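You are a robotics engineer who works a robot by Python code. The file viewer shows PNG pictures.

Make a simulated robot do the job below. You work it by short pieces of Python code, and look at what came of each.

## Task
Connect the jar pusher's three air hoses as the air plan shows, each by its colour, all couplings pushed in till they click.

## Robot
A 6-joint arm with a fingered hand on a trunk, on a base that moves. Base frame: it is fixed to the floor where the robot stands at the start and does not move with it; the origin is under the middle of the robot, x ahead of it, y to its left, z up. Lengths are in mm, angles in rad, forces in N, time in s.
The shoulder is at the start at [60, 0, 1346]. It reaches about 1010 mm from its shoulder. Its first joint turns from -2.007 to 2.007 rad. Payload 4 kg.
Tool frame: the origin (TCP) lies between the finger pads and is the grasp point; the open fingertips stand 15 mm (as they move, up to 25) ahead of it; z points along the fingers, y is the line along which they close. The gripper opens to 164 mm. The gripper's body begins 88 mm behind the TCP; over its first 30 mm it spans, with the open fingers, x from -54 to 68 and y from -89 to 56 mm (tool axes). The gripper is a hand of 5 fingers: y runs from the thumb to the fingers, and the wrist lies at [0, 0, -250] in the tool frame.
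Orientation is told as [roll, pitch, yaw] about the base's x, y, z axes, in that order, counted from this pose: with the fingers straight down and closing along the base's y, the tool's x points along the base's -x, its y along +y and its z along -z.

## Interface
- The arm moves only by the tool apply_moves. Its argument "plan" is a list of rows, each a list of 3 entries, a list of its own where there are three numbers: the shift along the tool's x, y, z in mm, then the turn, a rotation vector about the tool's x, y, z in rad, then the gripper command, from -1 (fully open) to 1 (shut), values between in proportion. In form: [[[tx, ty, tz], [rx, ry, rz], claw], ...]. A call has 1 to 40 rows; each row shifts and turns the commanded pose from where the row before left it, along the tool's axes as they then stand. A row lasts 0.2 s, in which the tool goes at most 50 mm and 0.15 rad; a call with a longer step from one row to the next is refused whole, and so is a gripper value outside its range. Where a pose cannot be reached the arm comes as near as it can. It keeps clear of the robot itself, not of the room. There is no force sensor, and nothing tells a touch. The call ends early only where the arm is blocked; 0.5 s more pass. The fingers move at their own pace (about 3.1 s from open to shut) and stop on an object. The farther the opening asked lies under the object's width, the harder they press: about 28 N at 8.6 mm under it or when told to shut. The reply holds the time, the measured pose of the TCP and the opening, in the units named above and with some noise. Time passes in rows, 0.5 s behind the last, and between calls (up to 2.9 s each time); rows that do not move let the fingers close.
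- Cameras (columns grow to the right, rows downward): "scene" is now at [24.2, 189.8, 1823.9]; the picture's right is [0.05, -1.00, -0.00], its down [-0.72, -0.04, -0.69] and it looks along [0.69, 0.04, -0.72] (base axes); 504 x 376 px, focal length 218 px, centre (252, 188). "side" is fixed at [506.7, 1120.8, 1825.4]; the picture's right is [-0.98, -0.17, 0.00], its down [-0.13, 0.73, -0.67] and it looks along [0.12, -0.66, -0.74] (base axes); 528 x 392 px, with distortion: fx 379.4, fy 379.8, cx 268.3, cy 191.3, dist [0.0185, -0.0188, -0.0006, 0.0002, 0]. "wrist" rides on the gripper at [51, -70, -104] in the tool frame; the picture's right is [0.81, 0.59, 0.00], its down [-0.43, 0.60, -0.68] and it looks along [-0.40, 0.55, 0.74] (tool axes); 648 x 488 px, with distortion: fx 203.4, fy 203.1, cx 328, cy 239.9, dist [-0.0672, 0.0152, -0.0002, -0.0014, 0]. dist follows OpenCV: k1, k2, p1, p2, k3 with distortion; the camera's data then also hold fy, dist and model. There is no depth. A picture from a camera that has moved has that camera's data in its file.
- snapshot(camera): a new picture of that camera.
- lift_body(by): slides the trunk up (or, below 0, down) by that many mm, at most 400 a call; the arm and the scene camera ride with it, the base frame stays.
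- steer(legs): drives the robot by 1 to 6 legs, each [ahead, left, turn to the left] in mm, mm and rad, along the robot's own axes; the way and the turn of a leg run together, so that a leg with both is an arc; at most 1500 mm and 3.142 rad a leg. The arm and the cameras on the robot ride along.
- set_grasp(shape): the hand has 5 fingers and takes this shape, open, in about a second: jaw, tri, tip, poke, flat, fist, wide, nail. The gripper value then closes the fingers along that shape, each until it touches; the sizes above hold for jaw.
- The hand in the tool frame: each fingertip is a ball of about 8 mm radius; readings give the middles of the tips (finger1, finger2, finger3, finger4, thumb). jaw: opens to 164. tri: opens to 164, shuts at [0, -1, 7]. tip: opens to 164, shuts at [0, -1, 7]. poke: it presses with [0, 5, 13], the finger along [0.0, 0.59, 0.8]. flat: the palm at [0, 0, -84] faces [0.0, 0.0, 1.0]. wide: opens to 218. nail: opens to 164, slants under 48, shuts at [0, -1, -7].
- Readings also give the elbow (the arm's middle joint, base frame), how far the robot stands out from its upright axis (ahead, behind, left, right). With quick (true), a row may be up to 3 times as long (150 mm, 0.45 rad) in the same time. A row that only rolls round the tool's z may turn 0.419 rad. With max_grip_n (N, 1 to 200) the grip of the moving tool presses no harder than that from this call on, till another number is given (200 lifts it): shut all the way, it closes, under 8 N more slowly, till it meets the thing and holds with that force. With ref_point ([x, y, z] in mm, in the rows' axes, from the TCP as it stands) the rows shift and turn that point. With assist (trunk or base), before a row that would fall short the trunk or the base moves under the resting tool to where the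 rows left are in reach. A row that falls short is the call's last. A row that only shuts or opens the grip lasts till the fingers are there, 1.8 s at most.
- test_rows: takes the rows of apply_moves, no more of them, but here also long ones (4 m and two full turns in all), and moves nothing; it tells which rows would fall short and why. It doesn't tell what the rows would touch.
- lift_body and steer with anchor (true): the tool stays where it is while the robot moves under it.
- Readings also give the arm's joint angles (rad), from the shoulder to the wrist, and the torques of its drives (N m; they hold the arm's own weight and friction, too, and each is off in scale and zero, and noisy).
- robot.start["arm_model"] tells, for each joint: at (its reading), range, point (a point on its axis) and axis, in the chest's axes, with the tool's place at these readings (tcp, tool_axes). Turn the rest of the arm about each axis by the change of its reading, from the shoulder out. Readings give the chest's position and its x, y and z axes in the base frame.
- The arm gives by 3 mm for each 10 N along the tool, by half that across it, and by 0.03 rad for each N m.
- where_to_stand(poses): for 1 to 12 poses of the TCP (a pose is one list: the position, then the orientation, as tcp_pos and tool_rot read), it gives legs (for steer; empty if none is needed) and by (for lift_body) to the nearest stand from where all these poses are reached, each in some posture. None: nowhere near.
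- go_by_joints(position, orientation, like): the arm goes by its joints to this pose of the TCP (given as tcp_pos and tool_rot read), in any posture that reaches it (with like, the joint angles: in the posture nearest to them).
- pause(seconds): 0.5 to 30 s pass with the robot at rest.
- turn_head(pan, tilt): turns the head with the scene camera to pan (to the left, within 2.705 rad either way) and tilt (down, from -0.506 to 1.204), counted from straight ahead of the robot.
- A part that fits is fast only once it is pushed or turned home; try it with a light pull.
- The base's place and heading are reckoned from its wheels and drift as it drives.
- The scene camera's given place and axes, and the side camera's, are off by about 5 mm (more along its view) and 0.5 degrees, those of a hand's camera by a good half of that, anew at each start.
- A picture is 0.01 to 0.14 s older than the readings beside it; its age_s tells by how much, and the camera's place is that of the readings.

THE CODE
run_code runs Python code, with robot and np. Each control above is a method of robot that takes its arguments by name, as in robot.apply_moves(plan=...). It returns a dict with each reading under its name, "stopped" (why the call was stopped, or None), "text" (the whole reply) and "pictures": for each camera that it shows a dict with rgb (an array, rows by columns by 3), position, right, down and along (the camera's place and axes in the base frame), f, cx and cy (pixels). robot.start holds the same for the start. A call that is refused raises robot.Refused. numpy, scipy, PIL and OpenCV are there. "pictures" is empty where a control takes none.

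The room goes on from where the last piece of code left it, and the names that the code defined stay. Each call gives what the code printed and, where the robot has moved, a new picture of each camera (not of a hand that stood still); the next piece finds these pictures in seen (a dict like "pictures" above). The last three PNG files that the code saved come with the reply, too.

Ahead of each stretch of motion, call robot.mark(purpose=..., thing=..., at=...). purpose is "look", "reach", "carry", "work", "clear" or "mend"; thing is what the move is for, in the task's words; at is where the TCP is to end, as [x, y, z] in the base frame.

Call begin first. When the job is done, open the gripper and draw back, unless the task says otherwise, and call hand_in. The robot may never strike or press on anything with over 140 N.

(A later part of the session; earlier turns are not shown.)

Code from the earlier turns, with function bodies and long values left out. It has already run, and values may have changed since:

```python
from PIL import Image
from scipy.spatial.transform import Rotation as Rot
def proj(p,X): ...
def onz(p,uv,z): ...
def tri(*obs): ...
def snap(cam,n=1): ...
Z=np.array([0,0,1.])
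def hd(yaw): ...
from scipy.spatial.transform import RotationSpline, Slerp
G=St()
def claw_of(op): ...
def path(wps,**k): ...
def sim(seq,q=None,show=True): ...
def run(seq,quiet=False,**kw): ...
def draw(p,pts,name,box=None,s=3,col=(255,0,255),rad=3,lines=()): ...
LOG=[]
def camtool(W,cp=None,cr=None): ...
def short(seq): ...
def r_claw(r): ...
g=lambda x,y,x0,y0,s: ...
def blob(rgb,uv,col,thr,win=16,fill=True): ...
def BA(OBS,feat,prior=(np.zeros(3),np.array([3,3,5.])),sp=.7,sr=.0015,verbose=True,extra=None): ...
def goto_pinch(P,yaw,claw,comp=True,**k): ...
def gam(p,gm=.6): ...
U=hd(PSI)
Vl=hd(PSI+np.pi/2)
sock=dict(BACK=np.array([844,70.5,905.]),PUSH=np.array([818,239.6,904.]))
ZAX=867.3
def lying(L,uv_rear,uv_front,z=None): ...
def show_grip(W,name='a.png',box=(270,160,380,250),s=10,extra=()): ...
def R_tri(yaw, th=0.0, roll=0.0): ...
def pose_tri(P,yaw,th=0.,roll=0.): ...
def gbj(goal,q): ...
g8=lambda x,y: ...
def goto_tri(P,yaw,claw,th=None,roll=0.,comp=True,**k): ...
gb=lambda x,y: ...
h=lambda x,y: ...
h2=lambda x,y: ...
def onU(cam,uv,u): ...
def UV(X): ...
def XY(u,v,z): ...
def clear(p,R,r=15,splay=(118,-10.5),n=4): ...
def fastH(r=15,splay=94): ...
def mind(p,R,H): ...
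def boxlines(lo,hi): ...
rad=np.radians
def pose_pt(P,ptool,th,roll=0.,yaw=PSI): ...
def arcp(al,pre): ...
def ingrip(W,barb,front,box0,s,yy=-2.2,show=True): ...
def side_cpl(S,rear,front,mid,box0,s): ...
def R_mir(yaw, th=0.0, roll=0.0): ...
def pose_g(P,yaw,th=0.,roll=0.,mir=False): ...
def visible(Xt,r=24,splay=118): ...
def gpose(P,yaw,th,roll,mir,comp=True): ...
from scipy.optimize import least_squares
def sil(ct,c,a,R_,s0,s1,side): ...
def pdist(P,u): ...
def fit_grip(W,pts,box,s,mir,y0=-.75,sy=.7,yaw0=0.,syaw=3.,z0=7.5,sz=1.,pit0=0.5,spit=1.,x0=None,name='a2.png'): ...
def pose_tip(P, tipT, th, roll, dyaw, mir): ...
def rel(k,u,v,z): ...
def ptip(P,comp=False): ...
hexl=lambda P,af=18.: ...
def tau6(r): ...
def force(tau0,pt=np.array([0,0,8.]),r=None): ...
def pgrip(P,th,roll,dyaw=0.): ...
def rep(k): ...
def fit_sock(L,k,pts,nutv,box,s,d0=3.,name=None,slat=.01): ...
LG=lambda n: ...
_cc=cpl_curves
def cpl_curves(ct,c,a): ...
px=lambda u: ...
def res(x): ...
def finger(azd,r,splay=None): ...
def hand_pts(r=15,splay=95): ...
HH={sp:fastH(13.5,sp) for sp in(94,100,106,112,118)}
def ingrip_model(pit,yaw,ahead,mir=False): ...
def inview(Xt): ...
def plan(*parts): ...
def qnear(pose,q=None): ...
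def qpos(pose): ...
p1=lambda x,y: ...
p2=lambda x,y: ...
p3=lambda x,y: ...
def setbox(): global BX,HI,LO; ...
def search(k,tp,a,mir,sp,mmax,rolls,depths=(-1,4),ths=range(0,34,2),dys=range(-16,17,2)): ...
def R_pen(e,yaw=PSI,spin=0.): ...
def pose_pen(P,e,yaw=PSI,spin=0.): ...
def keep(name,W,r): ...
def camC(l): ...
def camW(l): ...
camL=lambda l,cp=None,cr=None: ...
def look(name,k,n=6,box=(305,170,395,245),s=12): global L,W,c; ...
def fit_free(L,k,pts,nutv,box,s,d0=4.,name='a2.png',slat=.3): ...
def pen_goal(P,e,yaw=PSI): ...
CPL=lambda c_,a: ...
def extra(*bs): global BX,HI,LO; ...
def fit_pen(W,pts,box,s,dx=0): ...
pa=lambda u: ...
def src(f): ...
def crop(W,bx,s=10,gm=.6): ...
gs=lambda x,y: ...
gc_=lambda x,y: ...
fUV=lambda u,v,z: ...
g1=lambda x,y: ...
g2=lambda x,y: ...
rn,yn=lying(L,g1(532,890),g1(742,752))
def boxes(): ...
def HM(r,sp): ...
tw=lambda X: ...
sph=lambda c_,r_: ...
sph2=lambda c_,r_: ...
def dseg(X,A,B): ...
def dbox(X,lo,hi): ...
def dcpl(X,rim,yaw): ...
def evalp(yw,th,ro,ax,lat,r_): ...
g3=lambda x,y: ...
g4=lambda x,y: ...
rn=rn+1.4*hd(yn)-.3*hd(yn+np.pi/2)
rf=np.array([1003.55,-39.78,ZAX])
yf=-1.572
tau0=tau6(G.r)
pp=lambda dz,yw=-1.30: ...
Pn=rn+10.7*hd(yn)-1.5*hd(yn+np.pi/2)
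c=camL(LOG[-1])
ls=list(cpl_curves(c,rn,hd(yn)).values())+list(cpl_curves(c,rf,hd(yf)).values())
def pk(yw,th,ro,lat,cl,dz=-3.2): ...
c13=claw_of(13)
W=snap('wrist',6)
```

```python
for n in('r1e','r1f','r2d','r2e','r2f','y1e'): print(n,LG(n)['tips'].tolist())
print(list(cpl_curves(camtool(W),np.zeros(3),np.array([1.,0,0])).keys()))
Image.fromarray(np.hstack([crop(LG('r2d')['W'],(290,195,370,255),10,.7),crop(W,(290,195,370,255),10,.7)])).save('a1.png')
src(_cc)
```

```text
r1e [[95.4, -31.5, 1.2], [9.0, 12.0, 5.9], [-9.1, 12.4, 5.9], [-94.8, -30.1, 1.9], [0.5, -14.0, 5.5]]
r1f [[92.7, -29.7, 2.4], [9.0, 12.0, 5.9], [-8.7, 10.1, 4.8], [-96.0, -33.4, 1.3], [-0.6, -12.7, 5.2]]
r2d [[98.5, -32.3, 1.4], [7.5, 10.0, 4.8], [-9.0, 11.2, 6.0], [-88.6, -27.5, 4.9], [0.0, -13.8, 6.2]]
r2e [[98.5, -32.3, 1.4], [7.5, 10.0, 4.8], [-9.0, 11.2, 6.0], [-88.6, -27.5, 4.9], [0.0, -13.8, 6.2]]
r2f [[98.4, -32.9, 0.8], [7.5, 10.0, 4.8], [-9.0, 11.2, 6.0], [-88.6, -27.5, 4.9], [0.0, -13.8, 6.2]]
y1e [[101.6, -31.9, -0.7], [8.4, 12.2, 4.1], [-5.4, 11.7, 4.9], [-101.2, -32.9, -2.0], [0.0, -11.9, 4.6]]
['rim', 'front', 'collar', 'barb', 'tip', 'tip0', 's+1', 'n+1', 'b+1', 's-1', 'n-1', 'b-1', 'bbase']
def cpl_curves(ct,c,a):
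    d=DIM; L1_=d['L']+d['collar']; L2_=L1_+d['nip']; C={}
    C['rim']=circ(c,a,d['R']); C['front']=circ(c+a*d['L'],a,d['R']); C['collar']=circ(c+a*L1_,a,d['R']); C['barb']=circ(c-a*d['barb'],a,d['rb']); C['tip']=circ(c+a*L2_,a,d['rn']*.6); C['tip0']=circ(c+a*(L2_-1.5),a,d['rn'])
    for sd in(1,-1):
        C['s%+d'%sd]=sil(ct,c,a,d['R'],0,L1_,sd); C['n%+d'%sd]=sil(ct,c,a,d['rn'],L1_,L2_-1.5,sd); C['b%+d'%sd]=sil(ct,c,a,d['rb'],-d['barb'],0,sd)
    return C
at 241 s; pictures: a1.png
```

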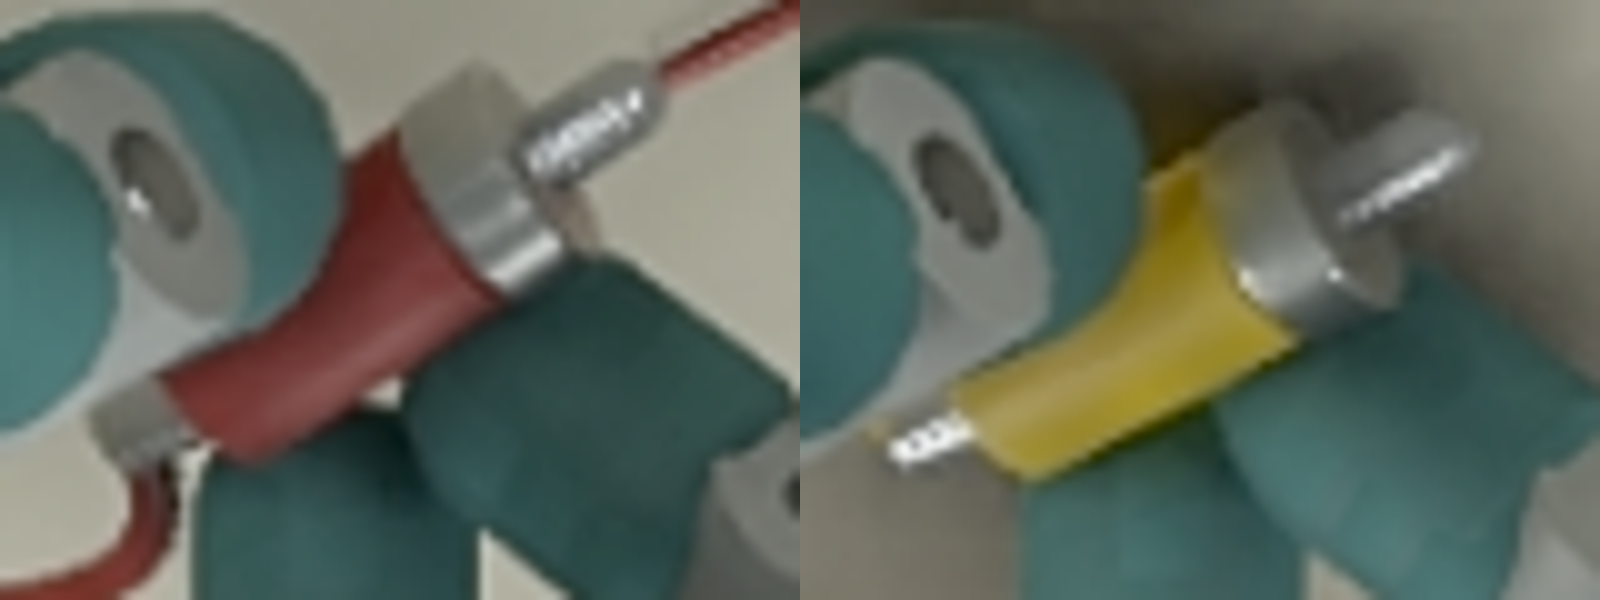

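```python
robot.mark(purpose='carry',thing='yellow coupling to pusher port PUSH',at=[float(x) for x in rel('PUSH',-26,0,0)])
p0_=G.pc.copy(); R0_=G.Rc.copy()
seq=[(p0_+dz*Z-dv*Vl,R0_,G.claw) for dz,dv in((4,1.5),(12,3),(24,3),(40,3),(60,2),(80,0),(97,0),(108,0))]
run(seq)
W=snap('wrist',6); keep('y1f',W,G.r)
bx=(290,195,370,255); Image.fromarray(crop(W,bx,16,.7)).save('a1.png')
```

```text
t 243.5 p [966.6 -49.8 983.1] err [ 2.5 -0.4  3. ] rot err mrad [ 0.9  1.1 -2.6] open 15.5
 tips [[89.6, -28.2, 5.3], [8.0, 12.3, 5.9], [-6.6, 11.3, 5.4], [-88.2, -28.7, 5.0], [0.0, -14.1, 5.7]]
 q [0.328, 0.867, 0.0, 1.19, 0.0, 1.082, 2.714] tau [0.13, -27.56, 0.97, -8.56, 0.01, -0.15, -0.19]
at 246 s; pictures: scene, wrist, side, a1.png
```

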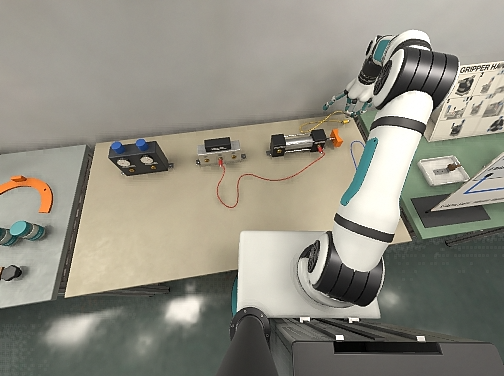

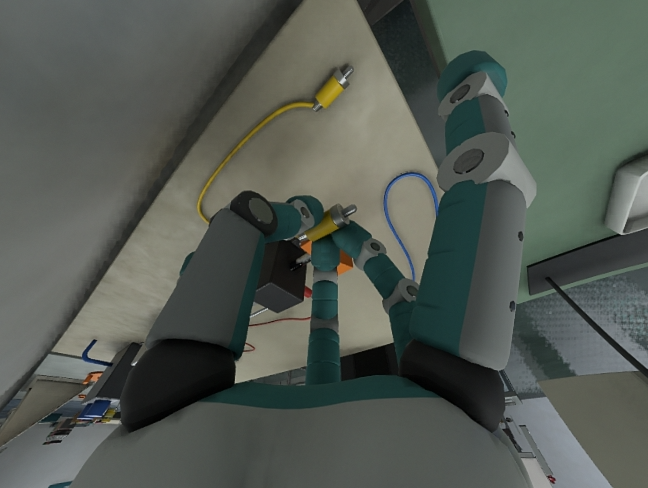

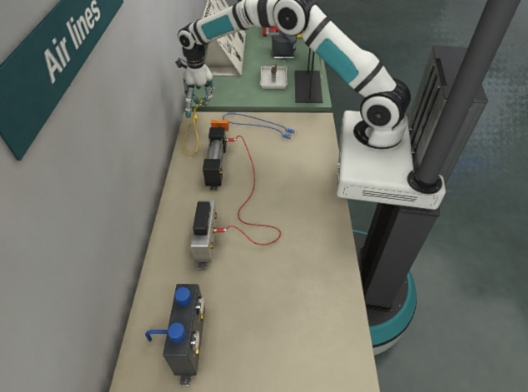

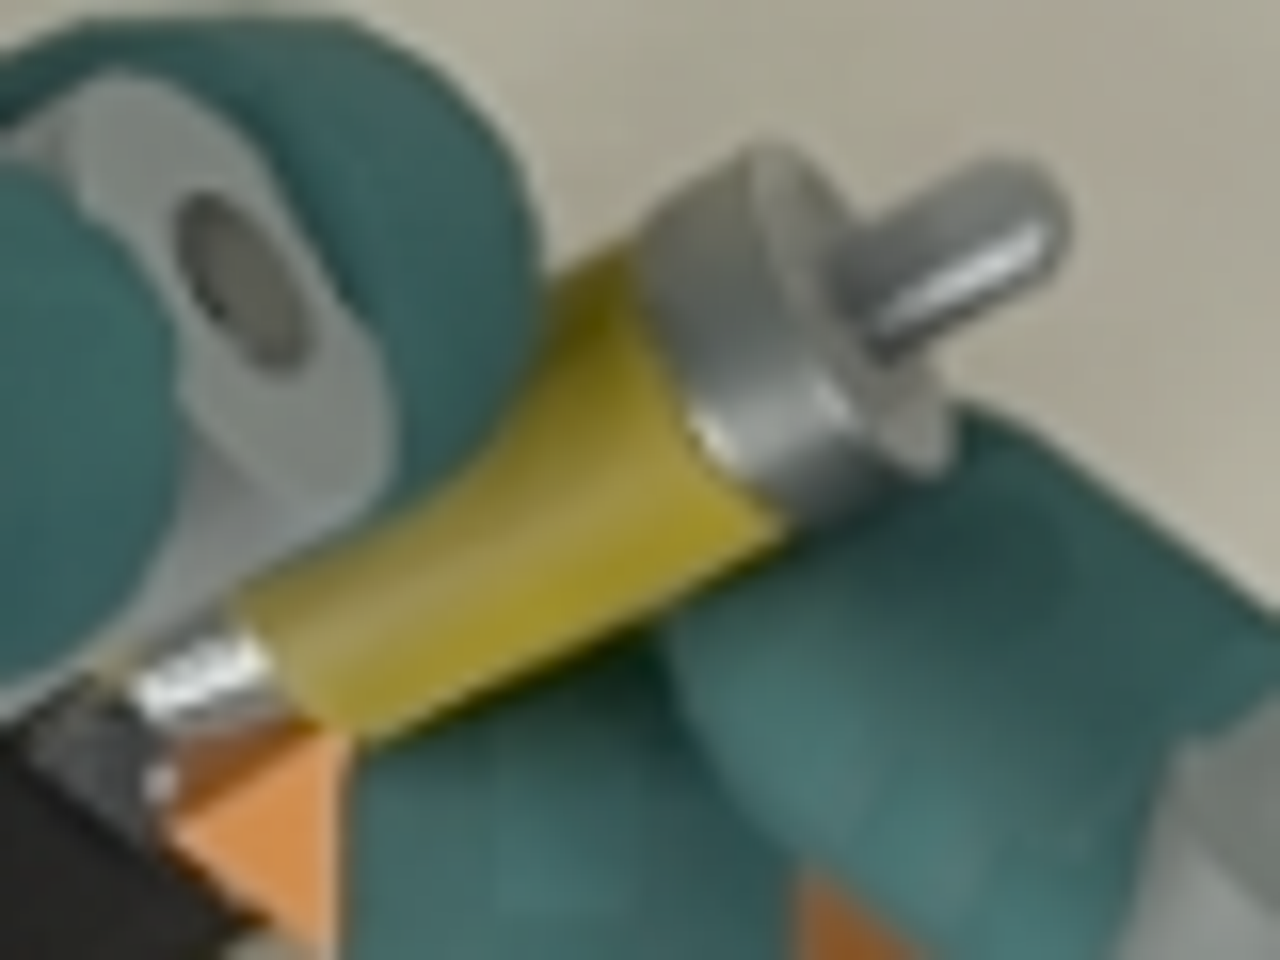

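```python
pts={'s':[(560,280),(630,235),(690,180),(400,738),(600,632),(780,540)],'rim':[(228,605),(280,690),(350,743)],'front':[(632,260),(655,350),(710,455),(785,525)],'collar':[(770,142),(845,200),(952,410),(935,472),(752,200),(790,300),(860,420)],'n':[(880,222),(960,175),(910,352),(1020,295)]}
MIR=False
tipT,aT=fit_grip(W,pts,bx,16,MIR,y0=-1.,yaw0=-2,z0=7.5,pit0=0,spit=2.5,name='a1.png')
HH[94]=HM(14,94)
for mm in(3,6,9): print(mm,search('PUSH',tipT,aT,False,94,mm,range(-60,-19,5),ths=range(-2,16,1),dys=range(-10,11,1)))
```

```text
rim [-9.96 -1.87  8.35] pitch -3.3 yaw -1.1 tip [26.67 -2.55  6.27] rms px 0.39
3 (-4.9, 'f1/PUSHcap', 'th', -2, 'ro', -20, 'dy', 1, 'mis', 2.4)
6 (-3.8, 'f2/PUSHcap', 'th', 1, 'ro', -20, 'dy', 3, 'mis', 5.9)
9 (-2.7, 'f1/PUSHcap', 'th', 4, 'ro', -25, 'dy', 4, 'mis', 8.8)
at 246 s; pictures: a1.png
```

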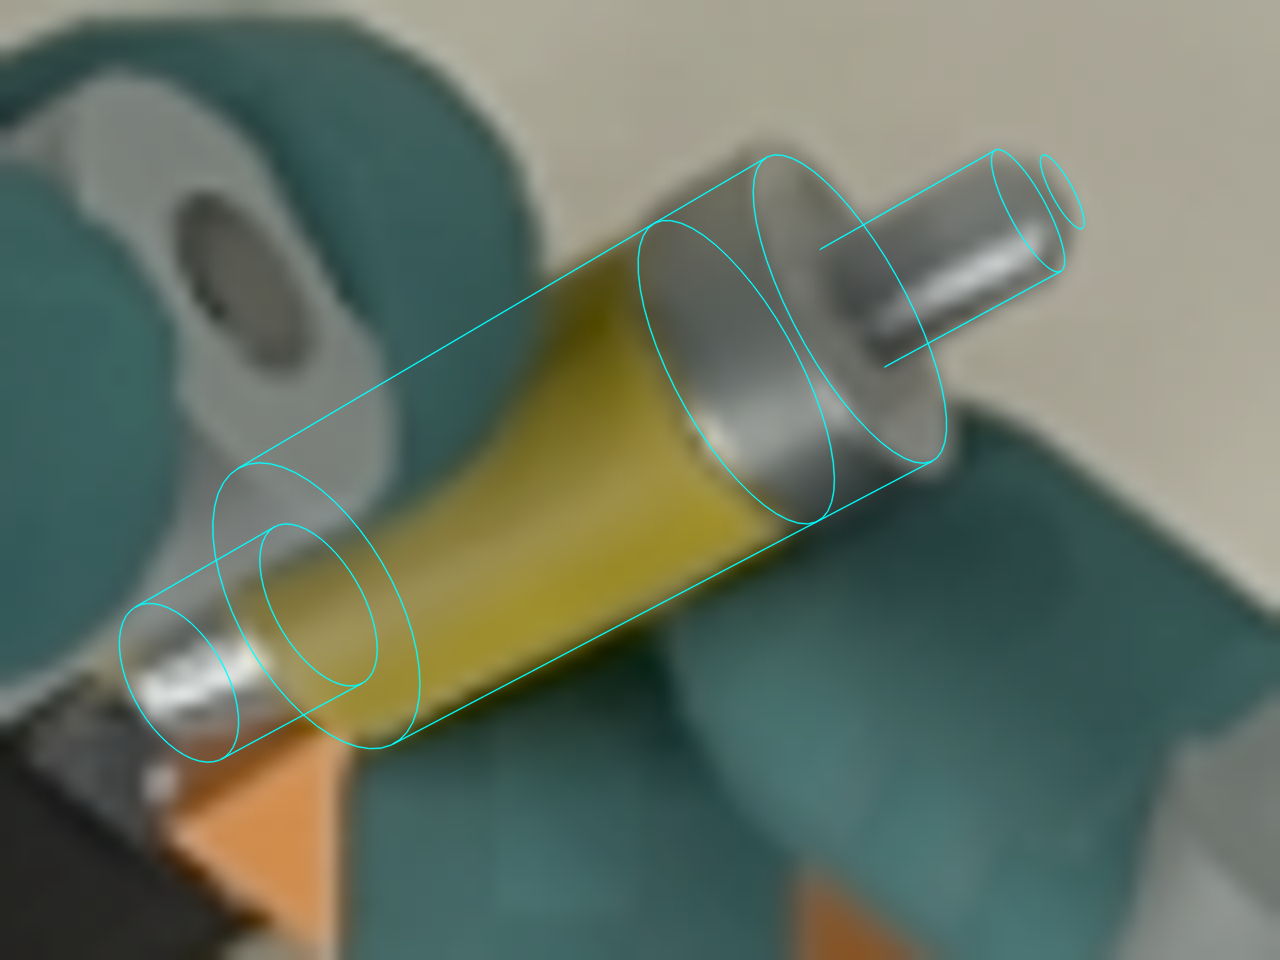

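```python
tipT,aT=fit_grip(W,pts,bx,16,MIR,y0=-1.,yaw0=3,syaw=2,z0=7.5,pit0=0,spit=1.2,name='a1.png')
print('      '+''.join('%16d'%ro for ro in(-10,-20,-30,-40,-50,-60)))
for th,dy in((2,1),(4,1),(6,1),(8,1),(4,4),(6,4),(8,4),(4,7),(6,7),(8,7)):
    R_=pose_tip(sock['PUSH'],tipT,rad(th),0,rad(dy),False)[1]; mis=np.degrees(np.arccos((R_@aT)@U))
    row=[min(mind(*pose_tip(sock['PUSH']+d*U,tipT,rad(th),rad(ro),rad(dy),False),HH[94]) for d in(-1,4)) for ro in(-10,-20,-30,-40,-50,-60)]
    print(th,dy,'mis%.0f'%mis,''.join('%5.1f %-10s'%(m[0],m[1][:10]) for m in row))
```

```text
rim [-10.25  -2.05   8.26] pitch -1.7 yaw 0.1 tip [26.43 -1.95  7.15] rms px 0.45
                   -10             -20             -30             -40             -50             -60
2 1 mis4  -4.0 f1/PUSHcap -3.4 f1/PUSHcap -4.0 f1/PUSHcap -4.9 f1/PUSHcap -5.9 f1/PUSHcap -6.9 f1/PUSHcap
4 1 mis6  -3.8 f1/PUSHcap -3.0 f1/PUSHcap -3.5 f1/PUSHcap -4.5 f1/PUSHcap -5.6 f1/PUSHcap -6.7 f1/PUSHcap
6 1 mis8  -3.5 f1/PUSHcap -2.6 f1/PUSHcap -3.1 f1/PUSHcap -4.0 f1/PUSHcap -5.2 f1/PUSHcap -6.3 f1/PUSHcap
8 1 mis10  -3.3 f1/PUSHcap -2.2 f1/PUSHcap -2.5 f1/PUSHcap -3.5 f1/PUSHcap -4.7 f1/PUSHcap -5.9 f1/PUSHcap
4 4 mis7  -3.7 f2/PUSHcap -2.8 f2/PUSHcap -2.5 f1/PUSHcap -4.4 f1/PUSHcap -6.0 f1/PUSHcap -7.4 f1/PUSHcap
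6 4 mis9  -2.6 f2/PUSHcap -1.8 f2/PUSHcap -1.6 f1/PUSHcap -3.4 f1/PUSHcap -5.6 f1/PUSHcap -7.0 f1/PUSHcap
8 4 mis10  -1.5 f2/PUSHcap -0.8 f2/PUSHcap -0.7 f1/PUSHcap -2.3 f1/PUSHcap -4.6 f1/PUSHcap -6.5 f1/PUSHcap
4 7 mis9  -5.0 f2/PUSHcap -4.2 f2/PUSHcap -3.4 f2/PUSHcap -2.9 f1/PUSHcap -6.3 f1/PUSHcap -8.4 f1/PUSHcap
6 7 mis10  -4.1 f2/PUSHcap -3.3 f2/PUSHcap -2.5 f2/PUSHcap -1.9 f2/PUSHcap -4.8 f1/PUSHcap -7.9 f1/PUSHcap
8 7 mis12  -3.1 f2/PUSHcap -2.3 f2/PUSHcap -1.5 f2/PUSHcap -1.1 f2/PUSHcap -3.3 f1/PUSHcap -7.2 f1/PUSHcap
at 246 s; pictures: a1.png
```

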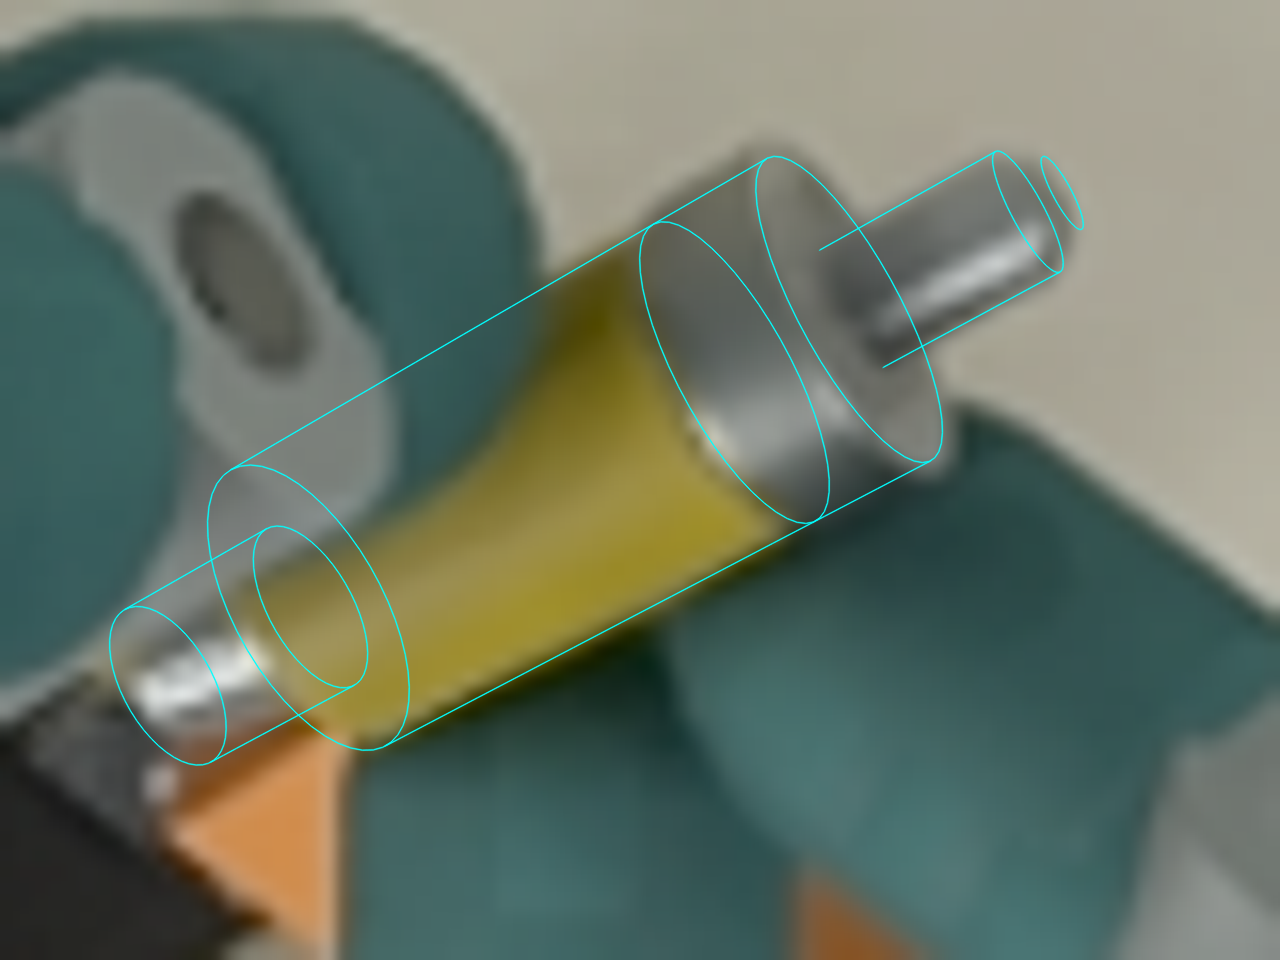

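```python
tipT,aT=fit_grip(W,pts,bx,16,MIR,y0=-1.,yaw0=-1,z0=7.5,pit0=0,spit=2.5,name=None)
ORI=(rad(4),rad(-24),rad(2))
goal=ptip(rel('PUSH',-42,16,42)); sl=Slerp([0,1],Rot.from_matrix([G.Rc,goal[1]]))
wp=lambda uvz,f:(fUV(*uvz)-sl(f).as_matrix()@tipT,sl(f).as_matrix(),G.claw)
print(UV(G.pc+G.Rc@tipT))
seq=path([wp((925,-150,1003),.18),wp((880,-30,1020),.5),wp((825,80,1005),.85),(*goal,G.claw)],v=28,w=.1)
Q=sim(seq); print(short(seq))
print([(round(float(mind(p_,R_,HH[94])[0])),mind(p_,R_,HH[94])[1]) for p_,R_,c_ in seq[::2]])
run(seq)
W=snap('wrist',6); keep('y1g',W,G.r); c=camL(LOG[-1])
draw(gam(c,.7),[],'a1.png',(150,60,560,400),3,lines=[hexl(sock['PUSH'],16)],col=(0,255,255))
S=snap('side',4); Image.fromarray(crop(S,(160,90,290,220),9,.8)).save('a2.png')
```

```text
rim [-9.97 -1.89  8.35] pitch -3.2 yaw -1.0 tip [26.66 -2.52  6.3 ] rms px 0.39
[ 945.13 -228.18  973.8 ]
rows 21 end q [-0.42  0.39  2.19 -0.67  0.72  2.33] min margins [1.53 0.62 0.37 2.19 0.33 0.29] max step [0.05 0.06 0.08 0.05 0.04 0.04]
every row is in reach
[(15, 'cam/wall'), (17, 'cam/wall'), (24, 'cam/wall'), (37, 'cam/wall'), (56, 'cam/wall'), (62, 'f4/PUSHcap'), (66, 'th/rod'), (61, 'th/PUSHcap'), (46, 'f1/PUSHcap'), (8, 'f1/PUSHcap'), (11, 'f1/PUSHcap')]
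t 251.8 p [745.8 241.6 954.7] err [0.5 0.3 2.4] rot err mrad [-5.6  0.3 -2. ] open 15.5
 tips [[90.0, -29.3, 3.9], [8.0, 12.3, 5.9], [-5.5, 12.2, 5.9], [-90.4, -29.0, 3.6], [-0.4, -12.9, 5.9]]
 q [-0.421, 0.384, 0.0, 2.19, -0.668, 0.728, 2.325] tau [0.84, -17.81, 0.96, -4.73, -0.2, 0.08, -0.22]
at 252 s; pictures: scene, wrist, side, a1.png, a2.png
```

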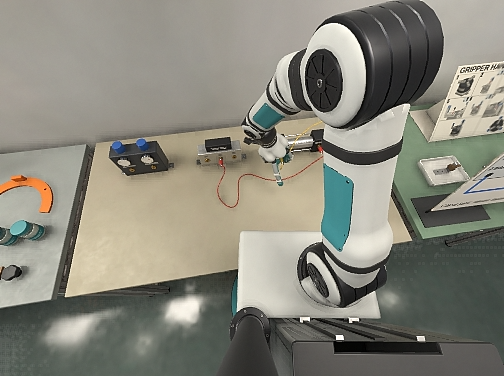

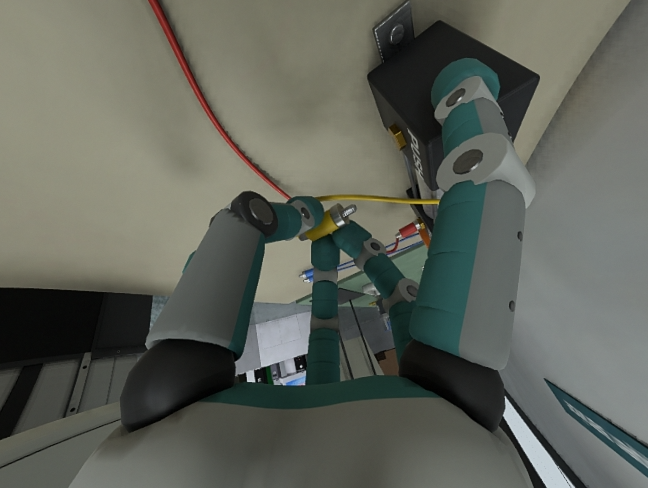

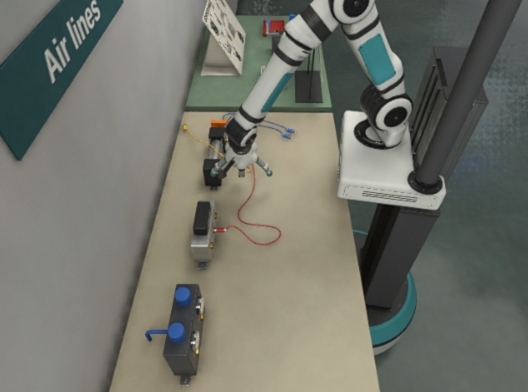

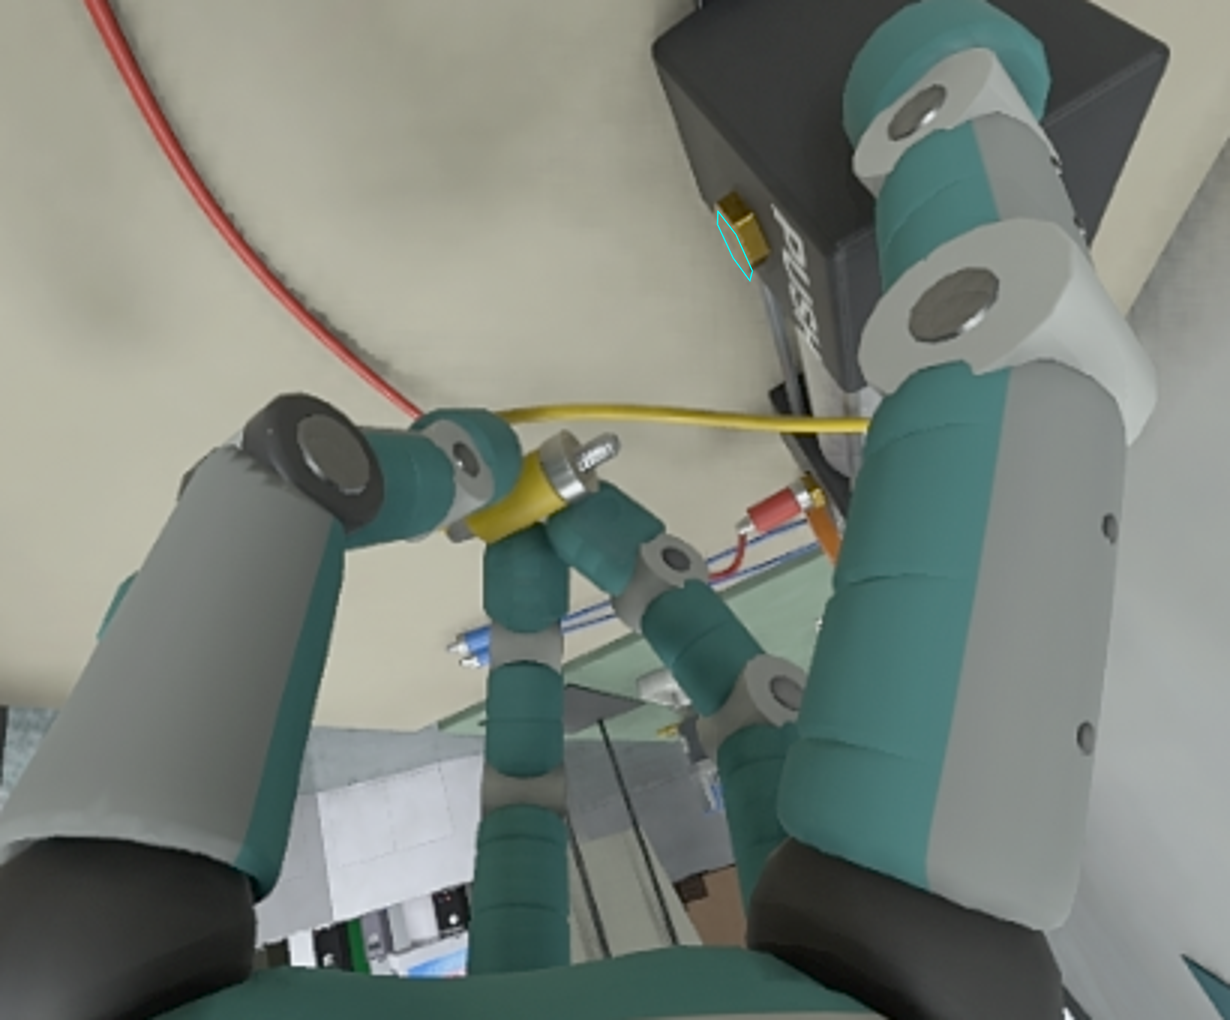

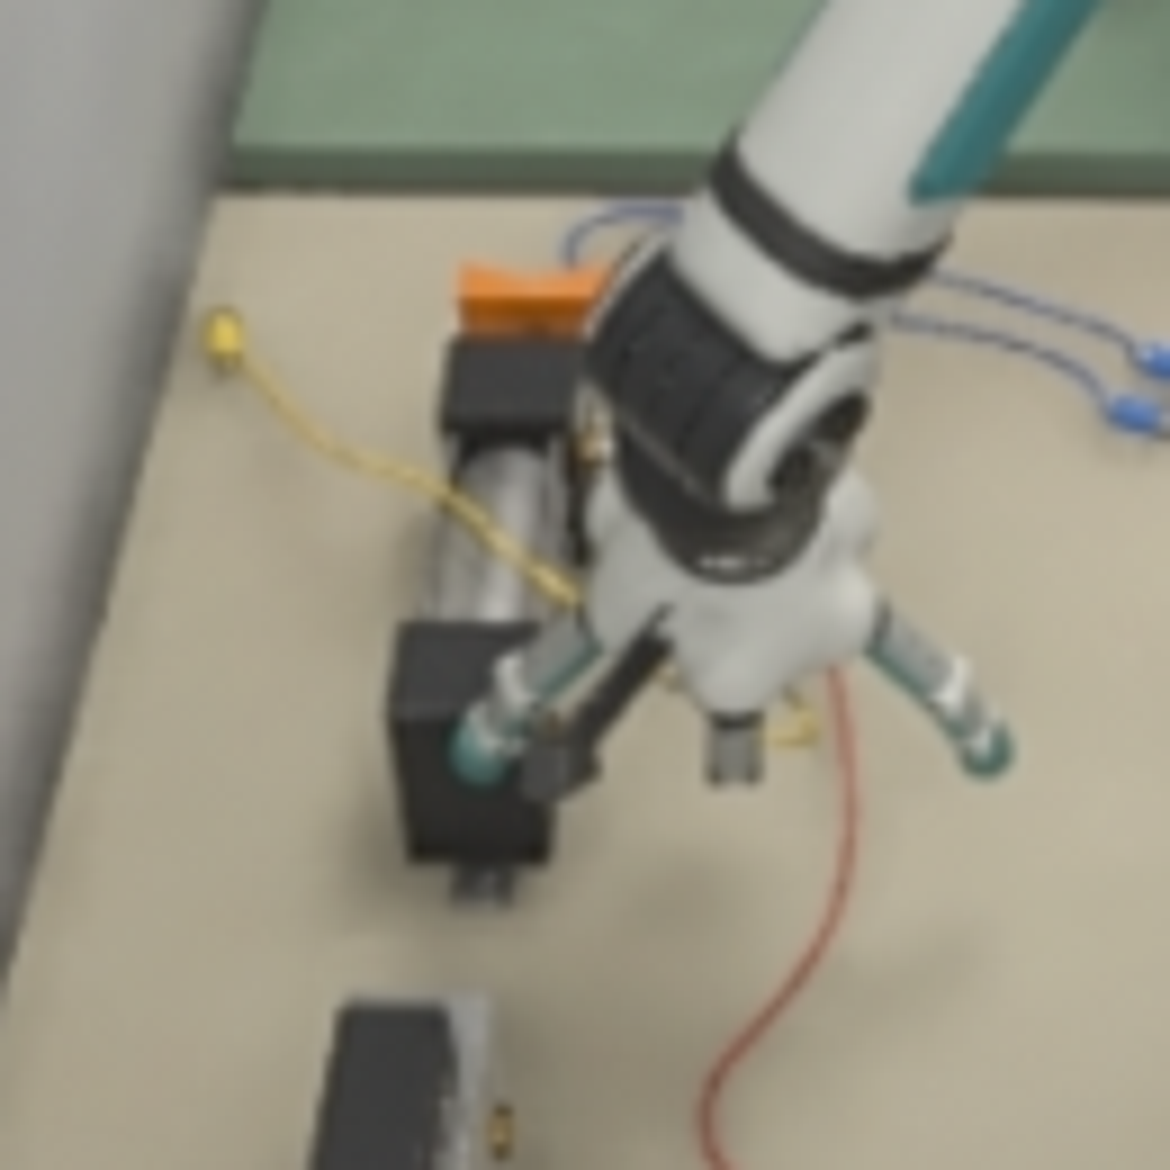

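```python
seq=path([(*ptip(rel('PUSH',-27,17,17)),G.claw),(*ptip(rel('PUSH',-13,13,1)),G.claw)],v=16)
print([(round(float(mind(p_,R_,HH[94])[0])),mind(p_,R_,HH[94])[1]) for p_,R_,c_ in seq])
run(seq)
W=snap('wrist',8); keep('y1h',W,G.r); c=camL(LOG[-1])
bx=(290,175,400,255)
draw(gam(c,.6),[],'a1.png',bx,14,lines=[hexl(sock['PUSH'],16)],col=(0,255,255))
draw(gam(camL(LG('y1g')),.6),[],'a2.png',(370,110,430,170),16,lines=[hexl(sock['PUSH'],16)],col=(0,255,255));0
```

```text
[(11, 'f1/PUSHcap'), (12, 'f1/PUSHcap'), (12, 'f1/PUSHcap'), (12, 'f1/PUSHcap'), (10, 'f1/PUSHcap'), (9, 'f1/PUSHcap'), (8, 'f1/PUSHcap')]
t 253.5 p [775.6 243.9 912.3] err [1.1 1.  1. ] rot err mrad [-3.6  0.7 -1.9] open 16.0
 tips [[88.7, -28.1, 5.3], [8.0, 12.3, 5.9], [-5.5, 12.2, 5.9], [-88.9, -29.1, 5.1], [0.0, -13.1, 4.9]]
 q [-0.4, 0.534, 0.0, 2.093, -0.716, 0.681, 2.361] tau [0.69, -20.15, 1.0, -4.81, -0.27, 0.09, -0.2]
at 256 s; pictures: scene, wrist, side, a1.png, a2.png
```

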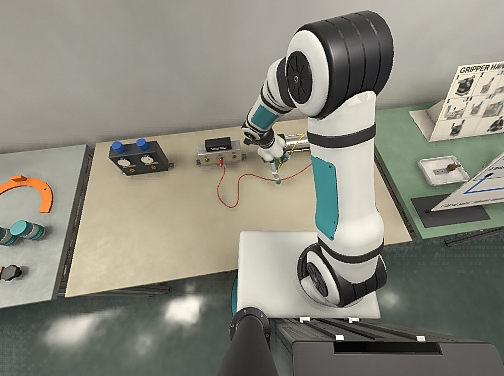

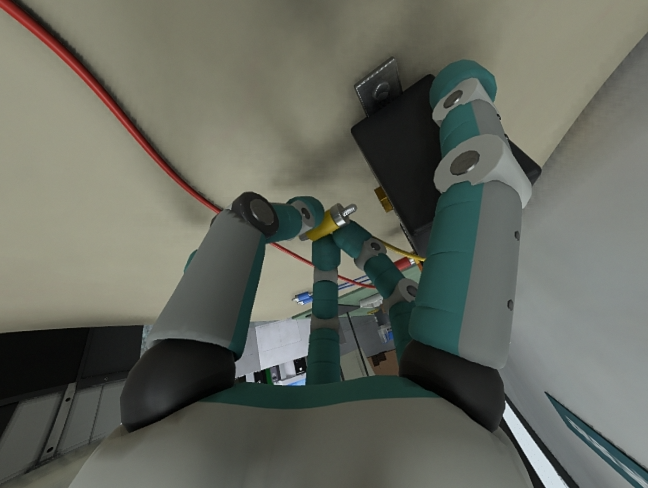

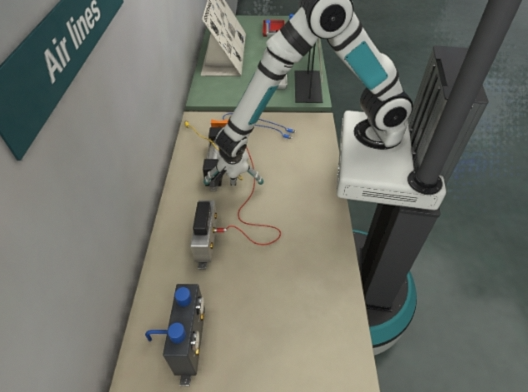

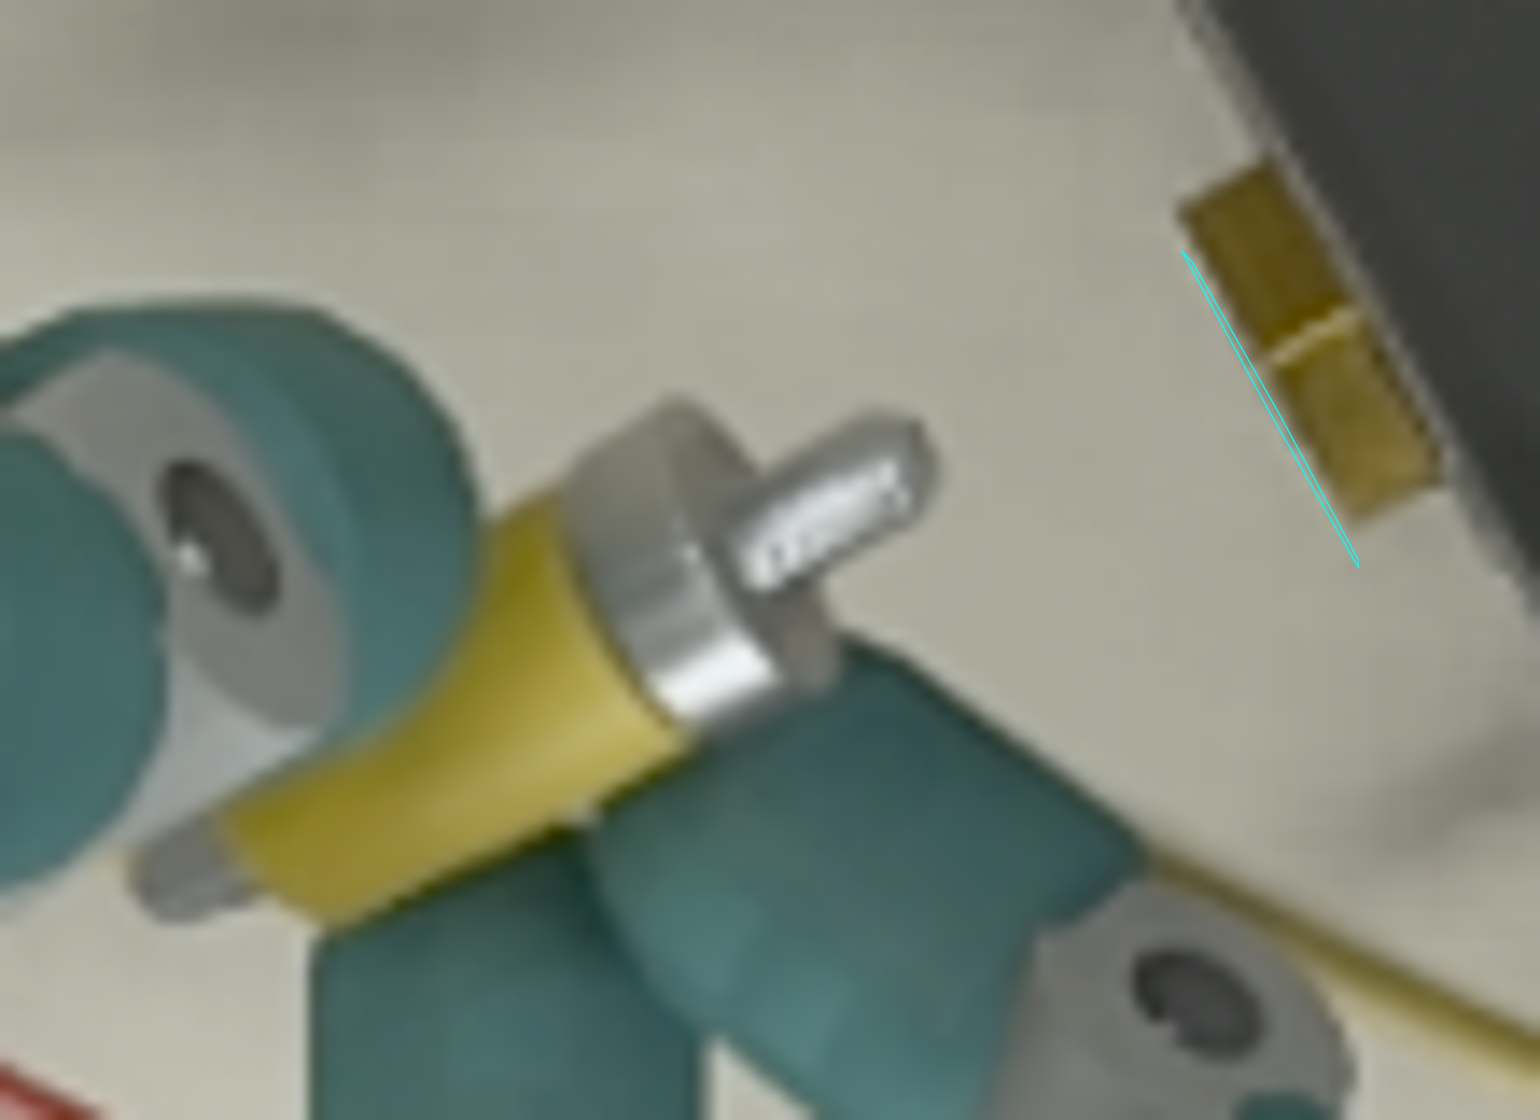

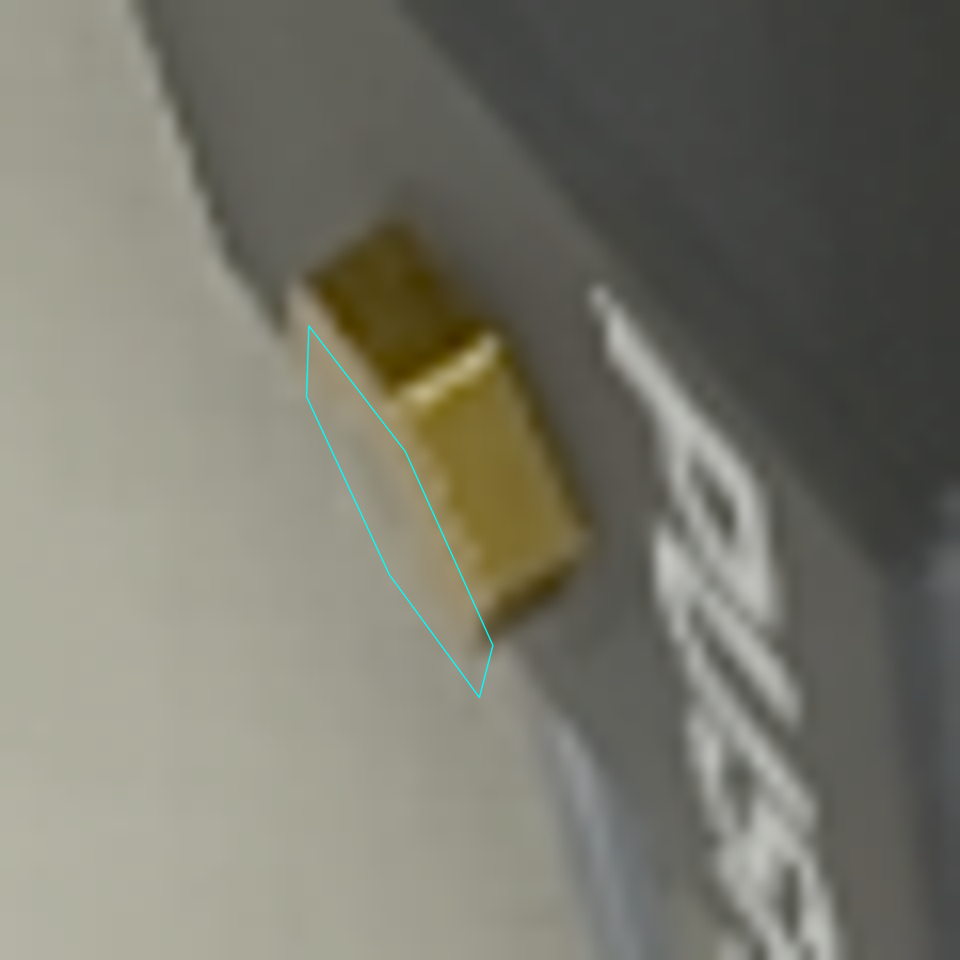

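```python
def fit_nut(obs,P0):
    # obs: list of (logname,box0,s,{(vertex index, depth):pixel})
    def res(x):
        o=[]
        for n,b0,s,d in obs:
            cam=camL(LG(n))
            for (i,dep),u in d.items(): o+=list(proj(cam,hexl(P0+x+dep*U,16)[i])-np.array(g(*u,*b0,s)))
        return o
    f=least_squares(res,np.zeros(3)); J=f.jac; cov=np.linalg.inv(J.T@J)*.3**2; B=np.c_[U,Vl,Z]
    print('shift',UV(f.x),'rms',np.sqrt(np.mean(np.square(f.fun))).round(2),'sd',np.sqrt(np.diag(B.T@cov@B))); return P0+f.x
obsP=[('y1g',(370,110),16,{(2,0):(300,280),(1,0):(395,405),(0,0):(483,595),(5,0):(478,650),(2,5):(400,215),(1,5):(497,340),(0,5):(590,535)}),
      ('y1h',(290,175),14,{(2,0):(1176,208),(1,0):(1270,360),(0,0):(1358,528),(2,5):(1272,155),(1,5):(1360,313),(0,5):(1448,480)})]
Pp=fit_nut(obsP,sock['PUSH'])
X,e_=tri((camL(LG('y1g')),g(654,52,150,60,3)),(camL(LG('y1h')),(351,128))); print('cap foot corner',UV(X)-UV(Pp),X[2],e_)
pts={'s':[(490,525),(560,478),(620,432),(345,925),(520,828),(690,745),(760,712)],'rim':[(222,822),(265,890),(325,932)],'front':[(555,495),(575,580),(625,670),(690,735)],'collar':[(680,395),(745,450),(838,650),(820,692),(668,450),(700,560),(770,660)],'n':[(775,462),(850,418),(790,590),(905,530)]}
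tipT,aT=fit_grip(W,pts,bx,14,MIR,y0=-1.,yaw0=-1,z0=7.5,pit0=0,spit=2.5,name='a1.png')
print(UV(G.pc+G.Rc@tipT)-UV(Pp))
```

```text
shift [ 0.5   1.19 -1.23] rms 0.38 sd [0.06 0.28 0.22]
cap foot corner [  7.18  20.03 -48.07] 855.494904948513 [0.28 0.28]
rim [-9.68 -1.82  8.66] pitch -3.7 yaw -1.3 tip [26.94 -2.63  6.3 ] rms px 0.42
[-13.23  11.93   2.21]
at 256 s; pictures: a1.png
```

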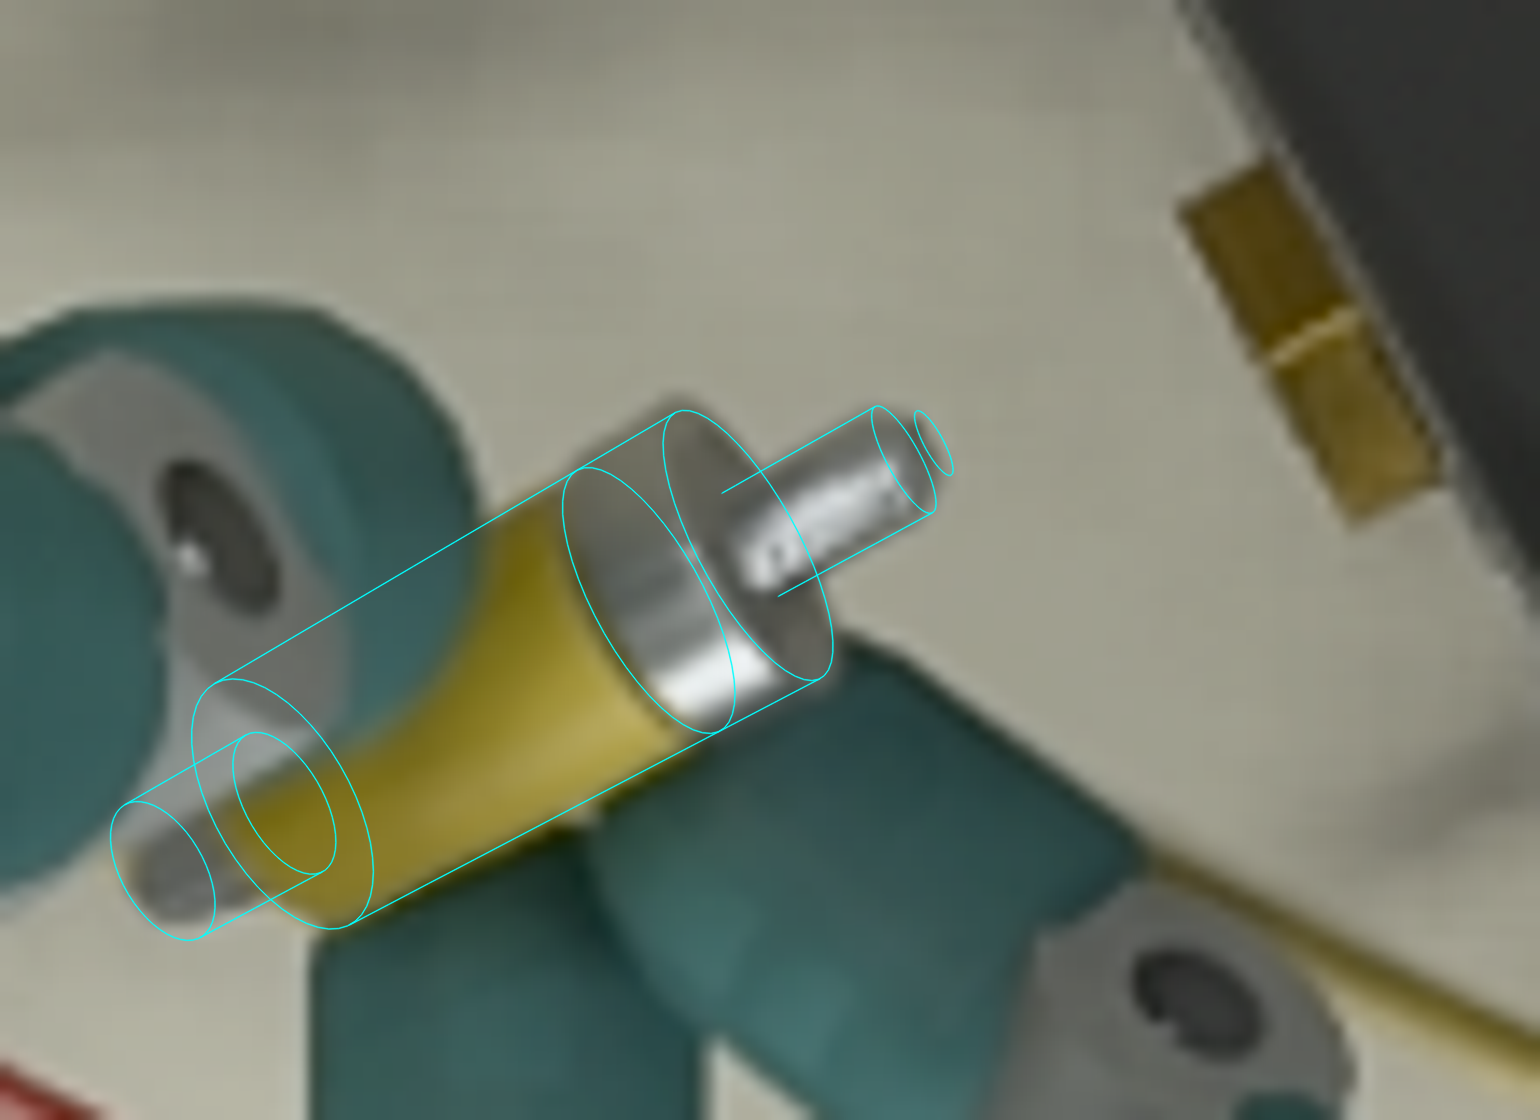

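```python
for n in('y1g','y1h'):
    cam=camL(LG(n)); u_={'y1g':g(654,52,150,60,3),'y1h':(351,128)}[n]
    print(n,[UV(onz(cam,u_,z))-UV(Pp) for z in(860.6,859)],'cam',UV(cam['position'])-UV(Pp))
ims=[crop(LG(n)['W'],(335,170,400,235),11,.6) for n in('r2f','r2g','r2h','y1h')]
Image.fromarray(np.vstack([np.hstack(ims[:2]),np.hstack(ims[2:])])).save('a1.png')
for n in('r2e','r2f','r2g','r2h','r2i'):
    l=LG(n); print(n,UV(l['pc']+l['Rc']@np.array([27.1,-3.17,10.22]))-UV(sock['P']))
```

```text
y1g [array([  6.28,  22.91, -42.97]), array([  6.63,  21.93, -44.57])] cam [-27.04 117.71 112.07]
y1h [array([  6.78,  24.35, -42.97]), array([  6.85,  23.09, -44.57])] cam [  1.96 114.71  71.07]
r2e [-46.57  14.38   6.57]
r2f [-2.99 -1.97 -1.99]
r2g [ 3.2 -1.  -0. ]
r2h [ 7.  -1.  -0.3]
r2i [ 2.8 -0.4  0.3]
at 256 s; pictures: a1.png
```

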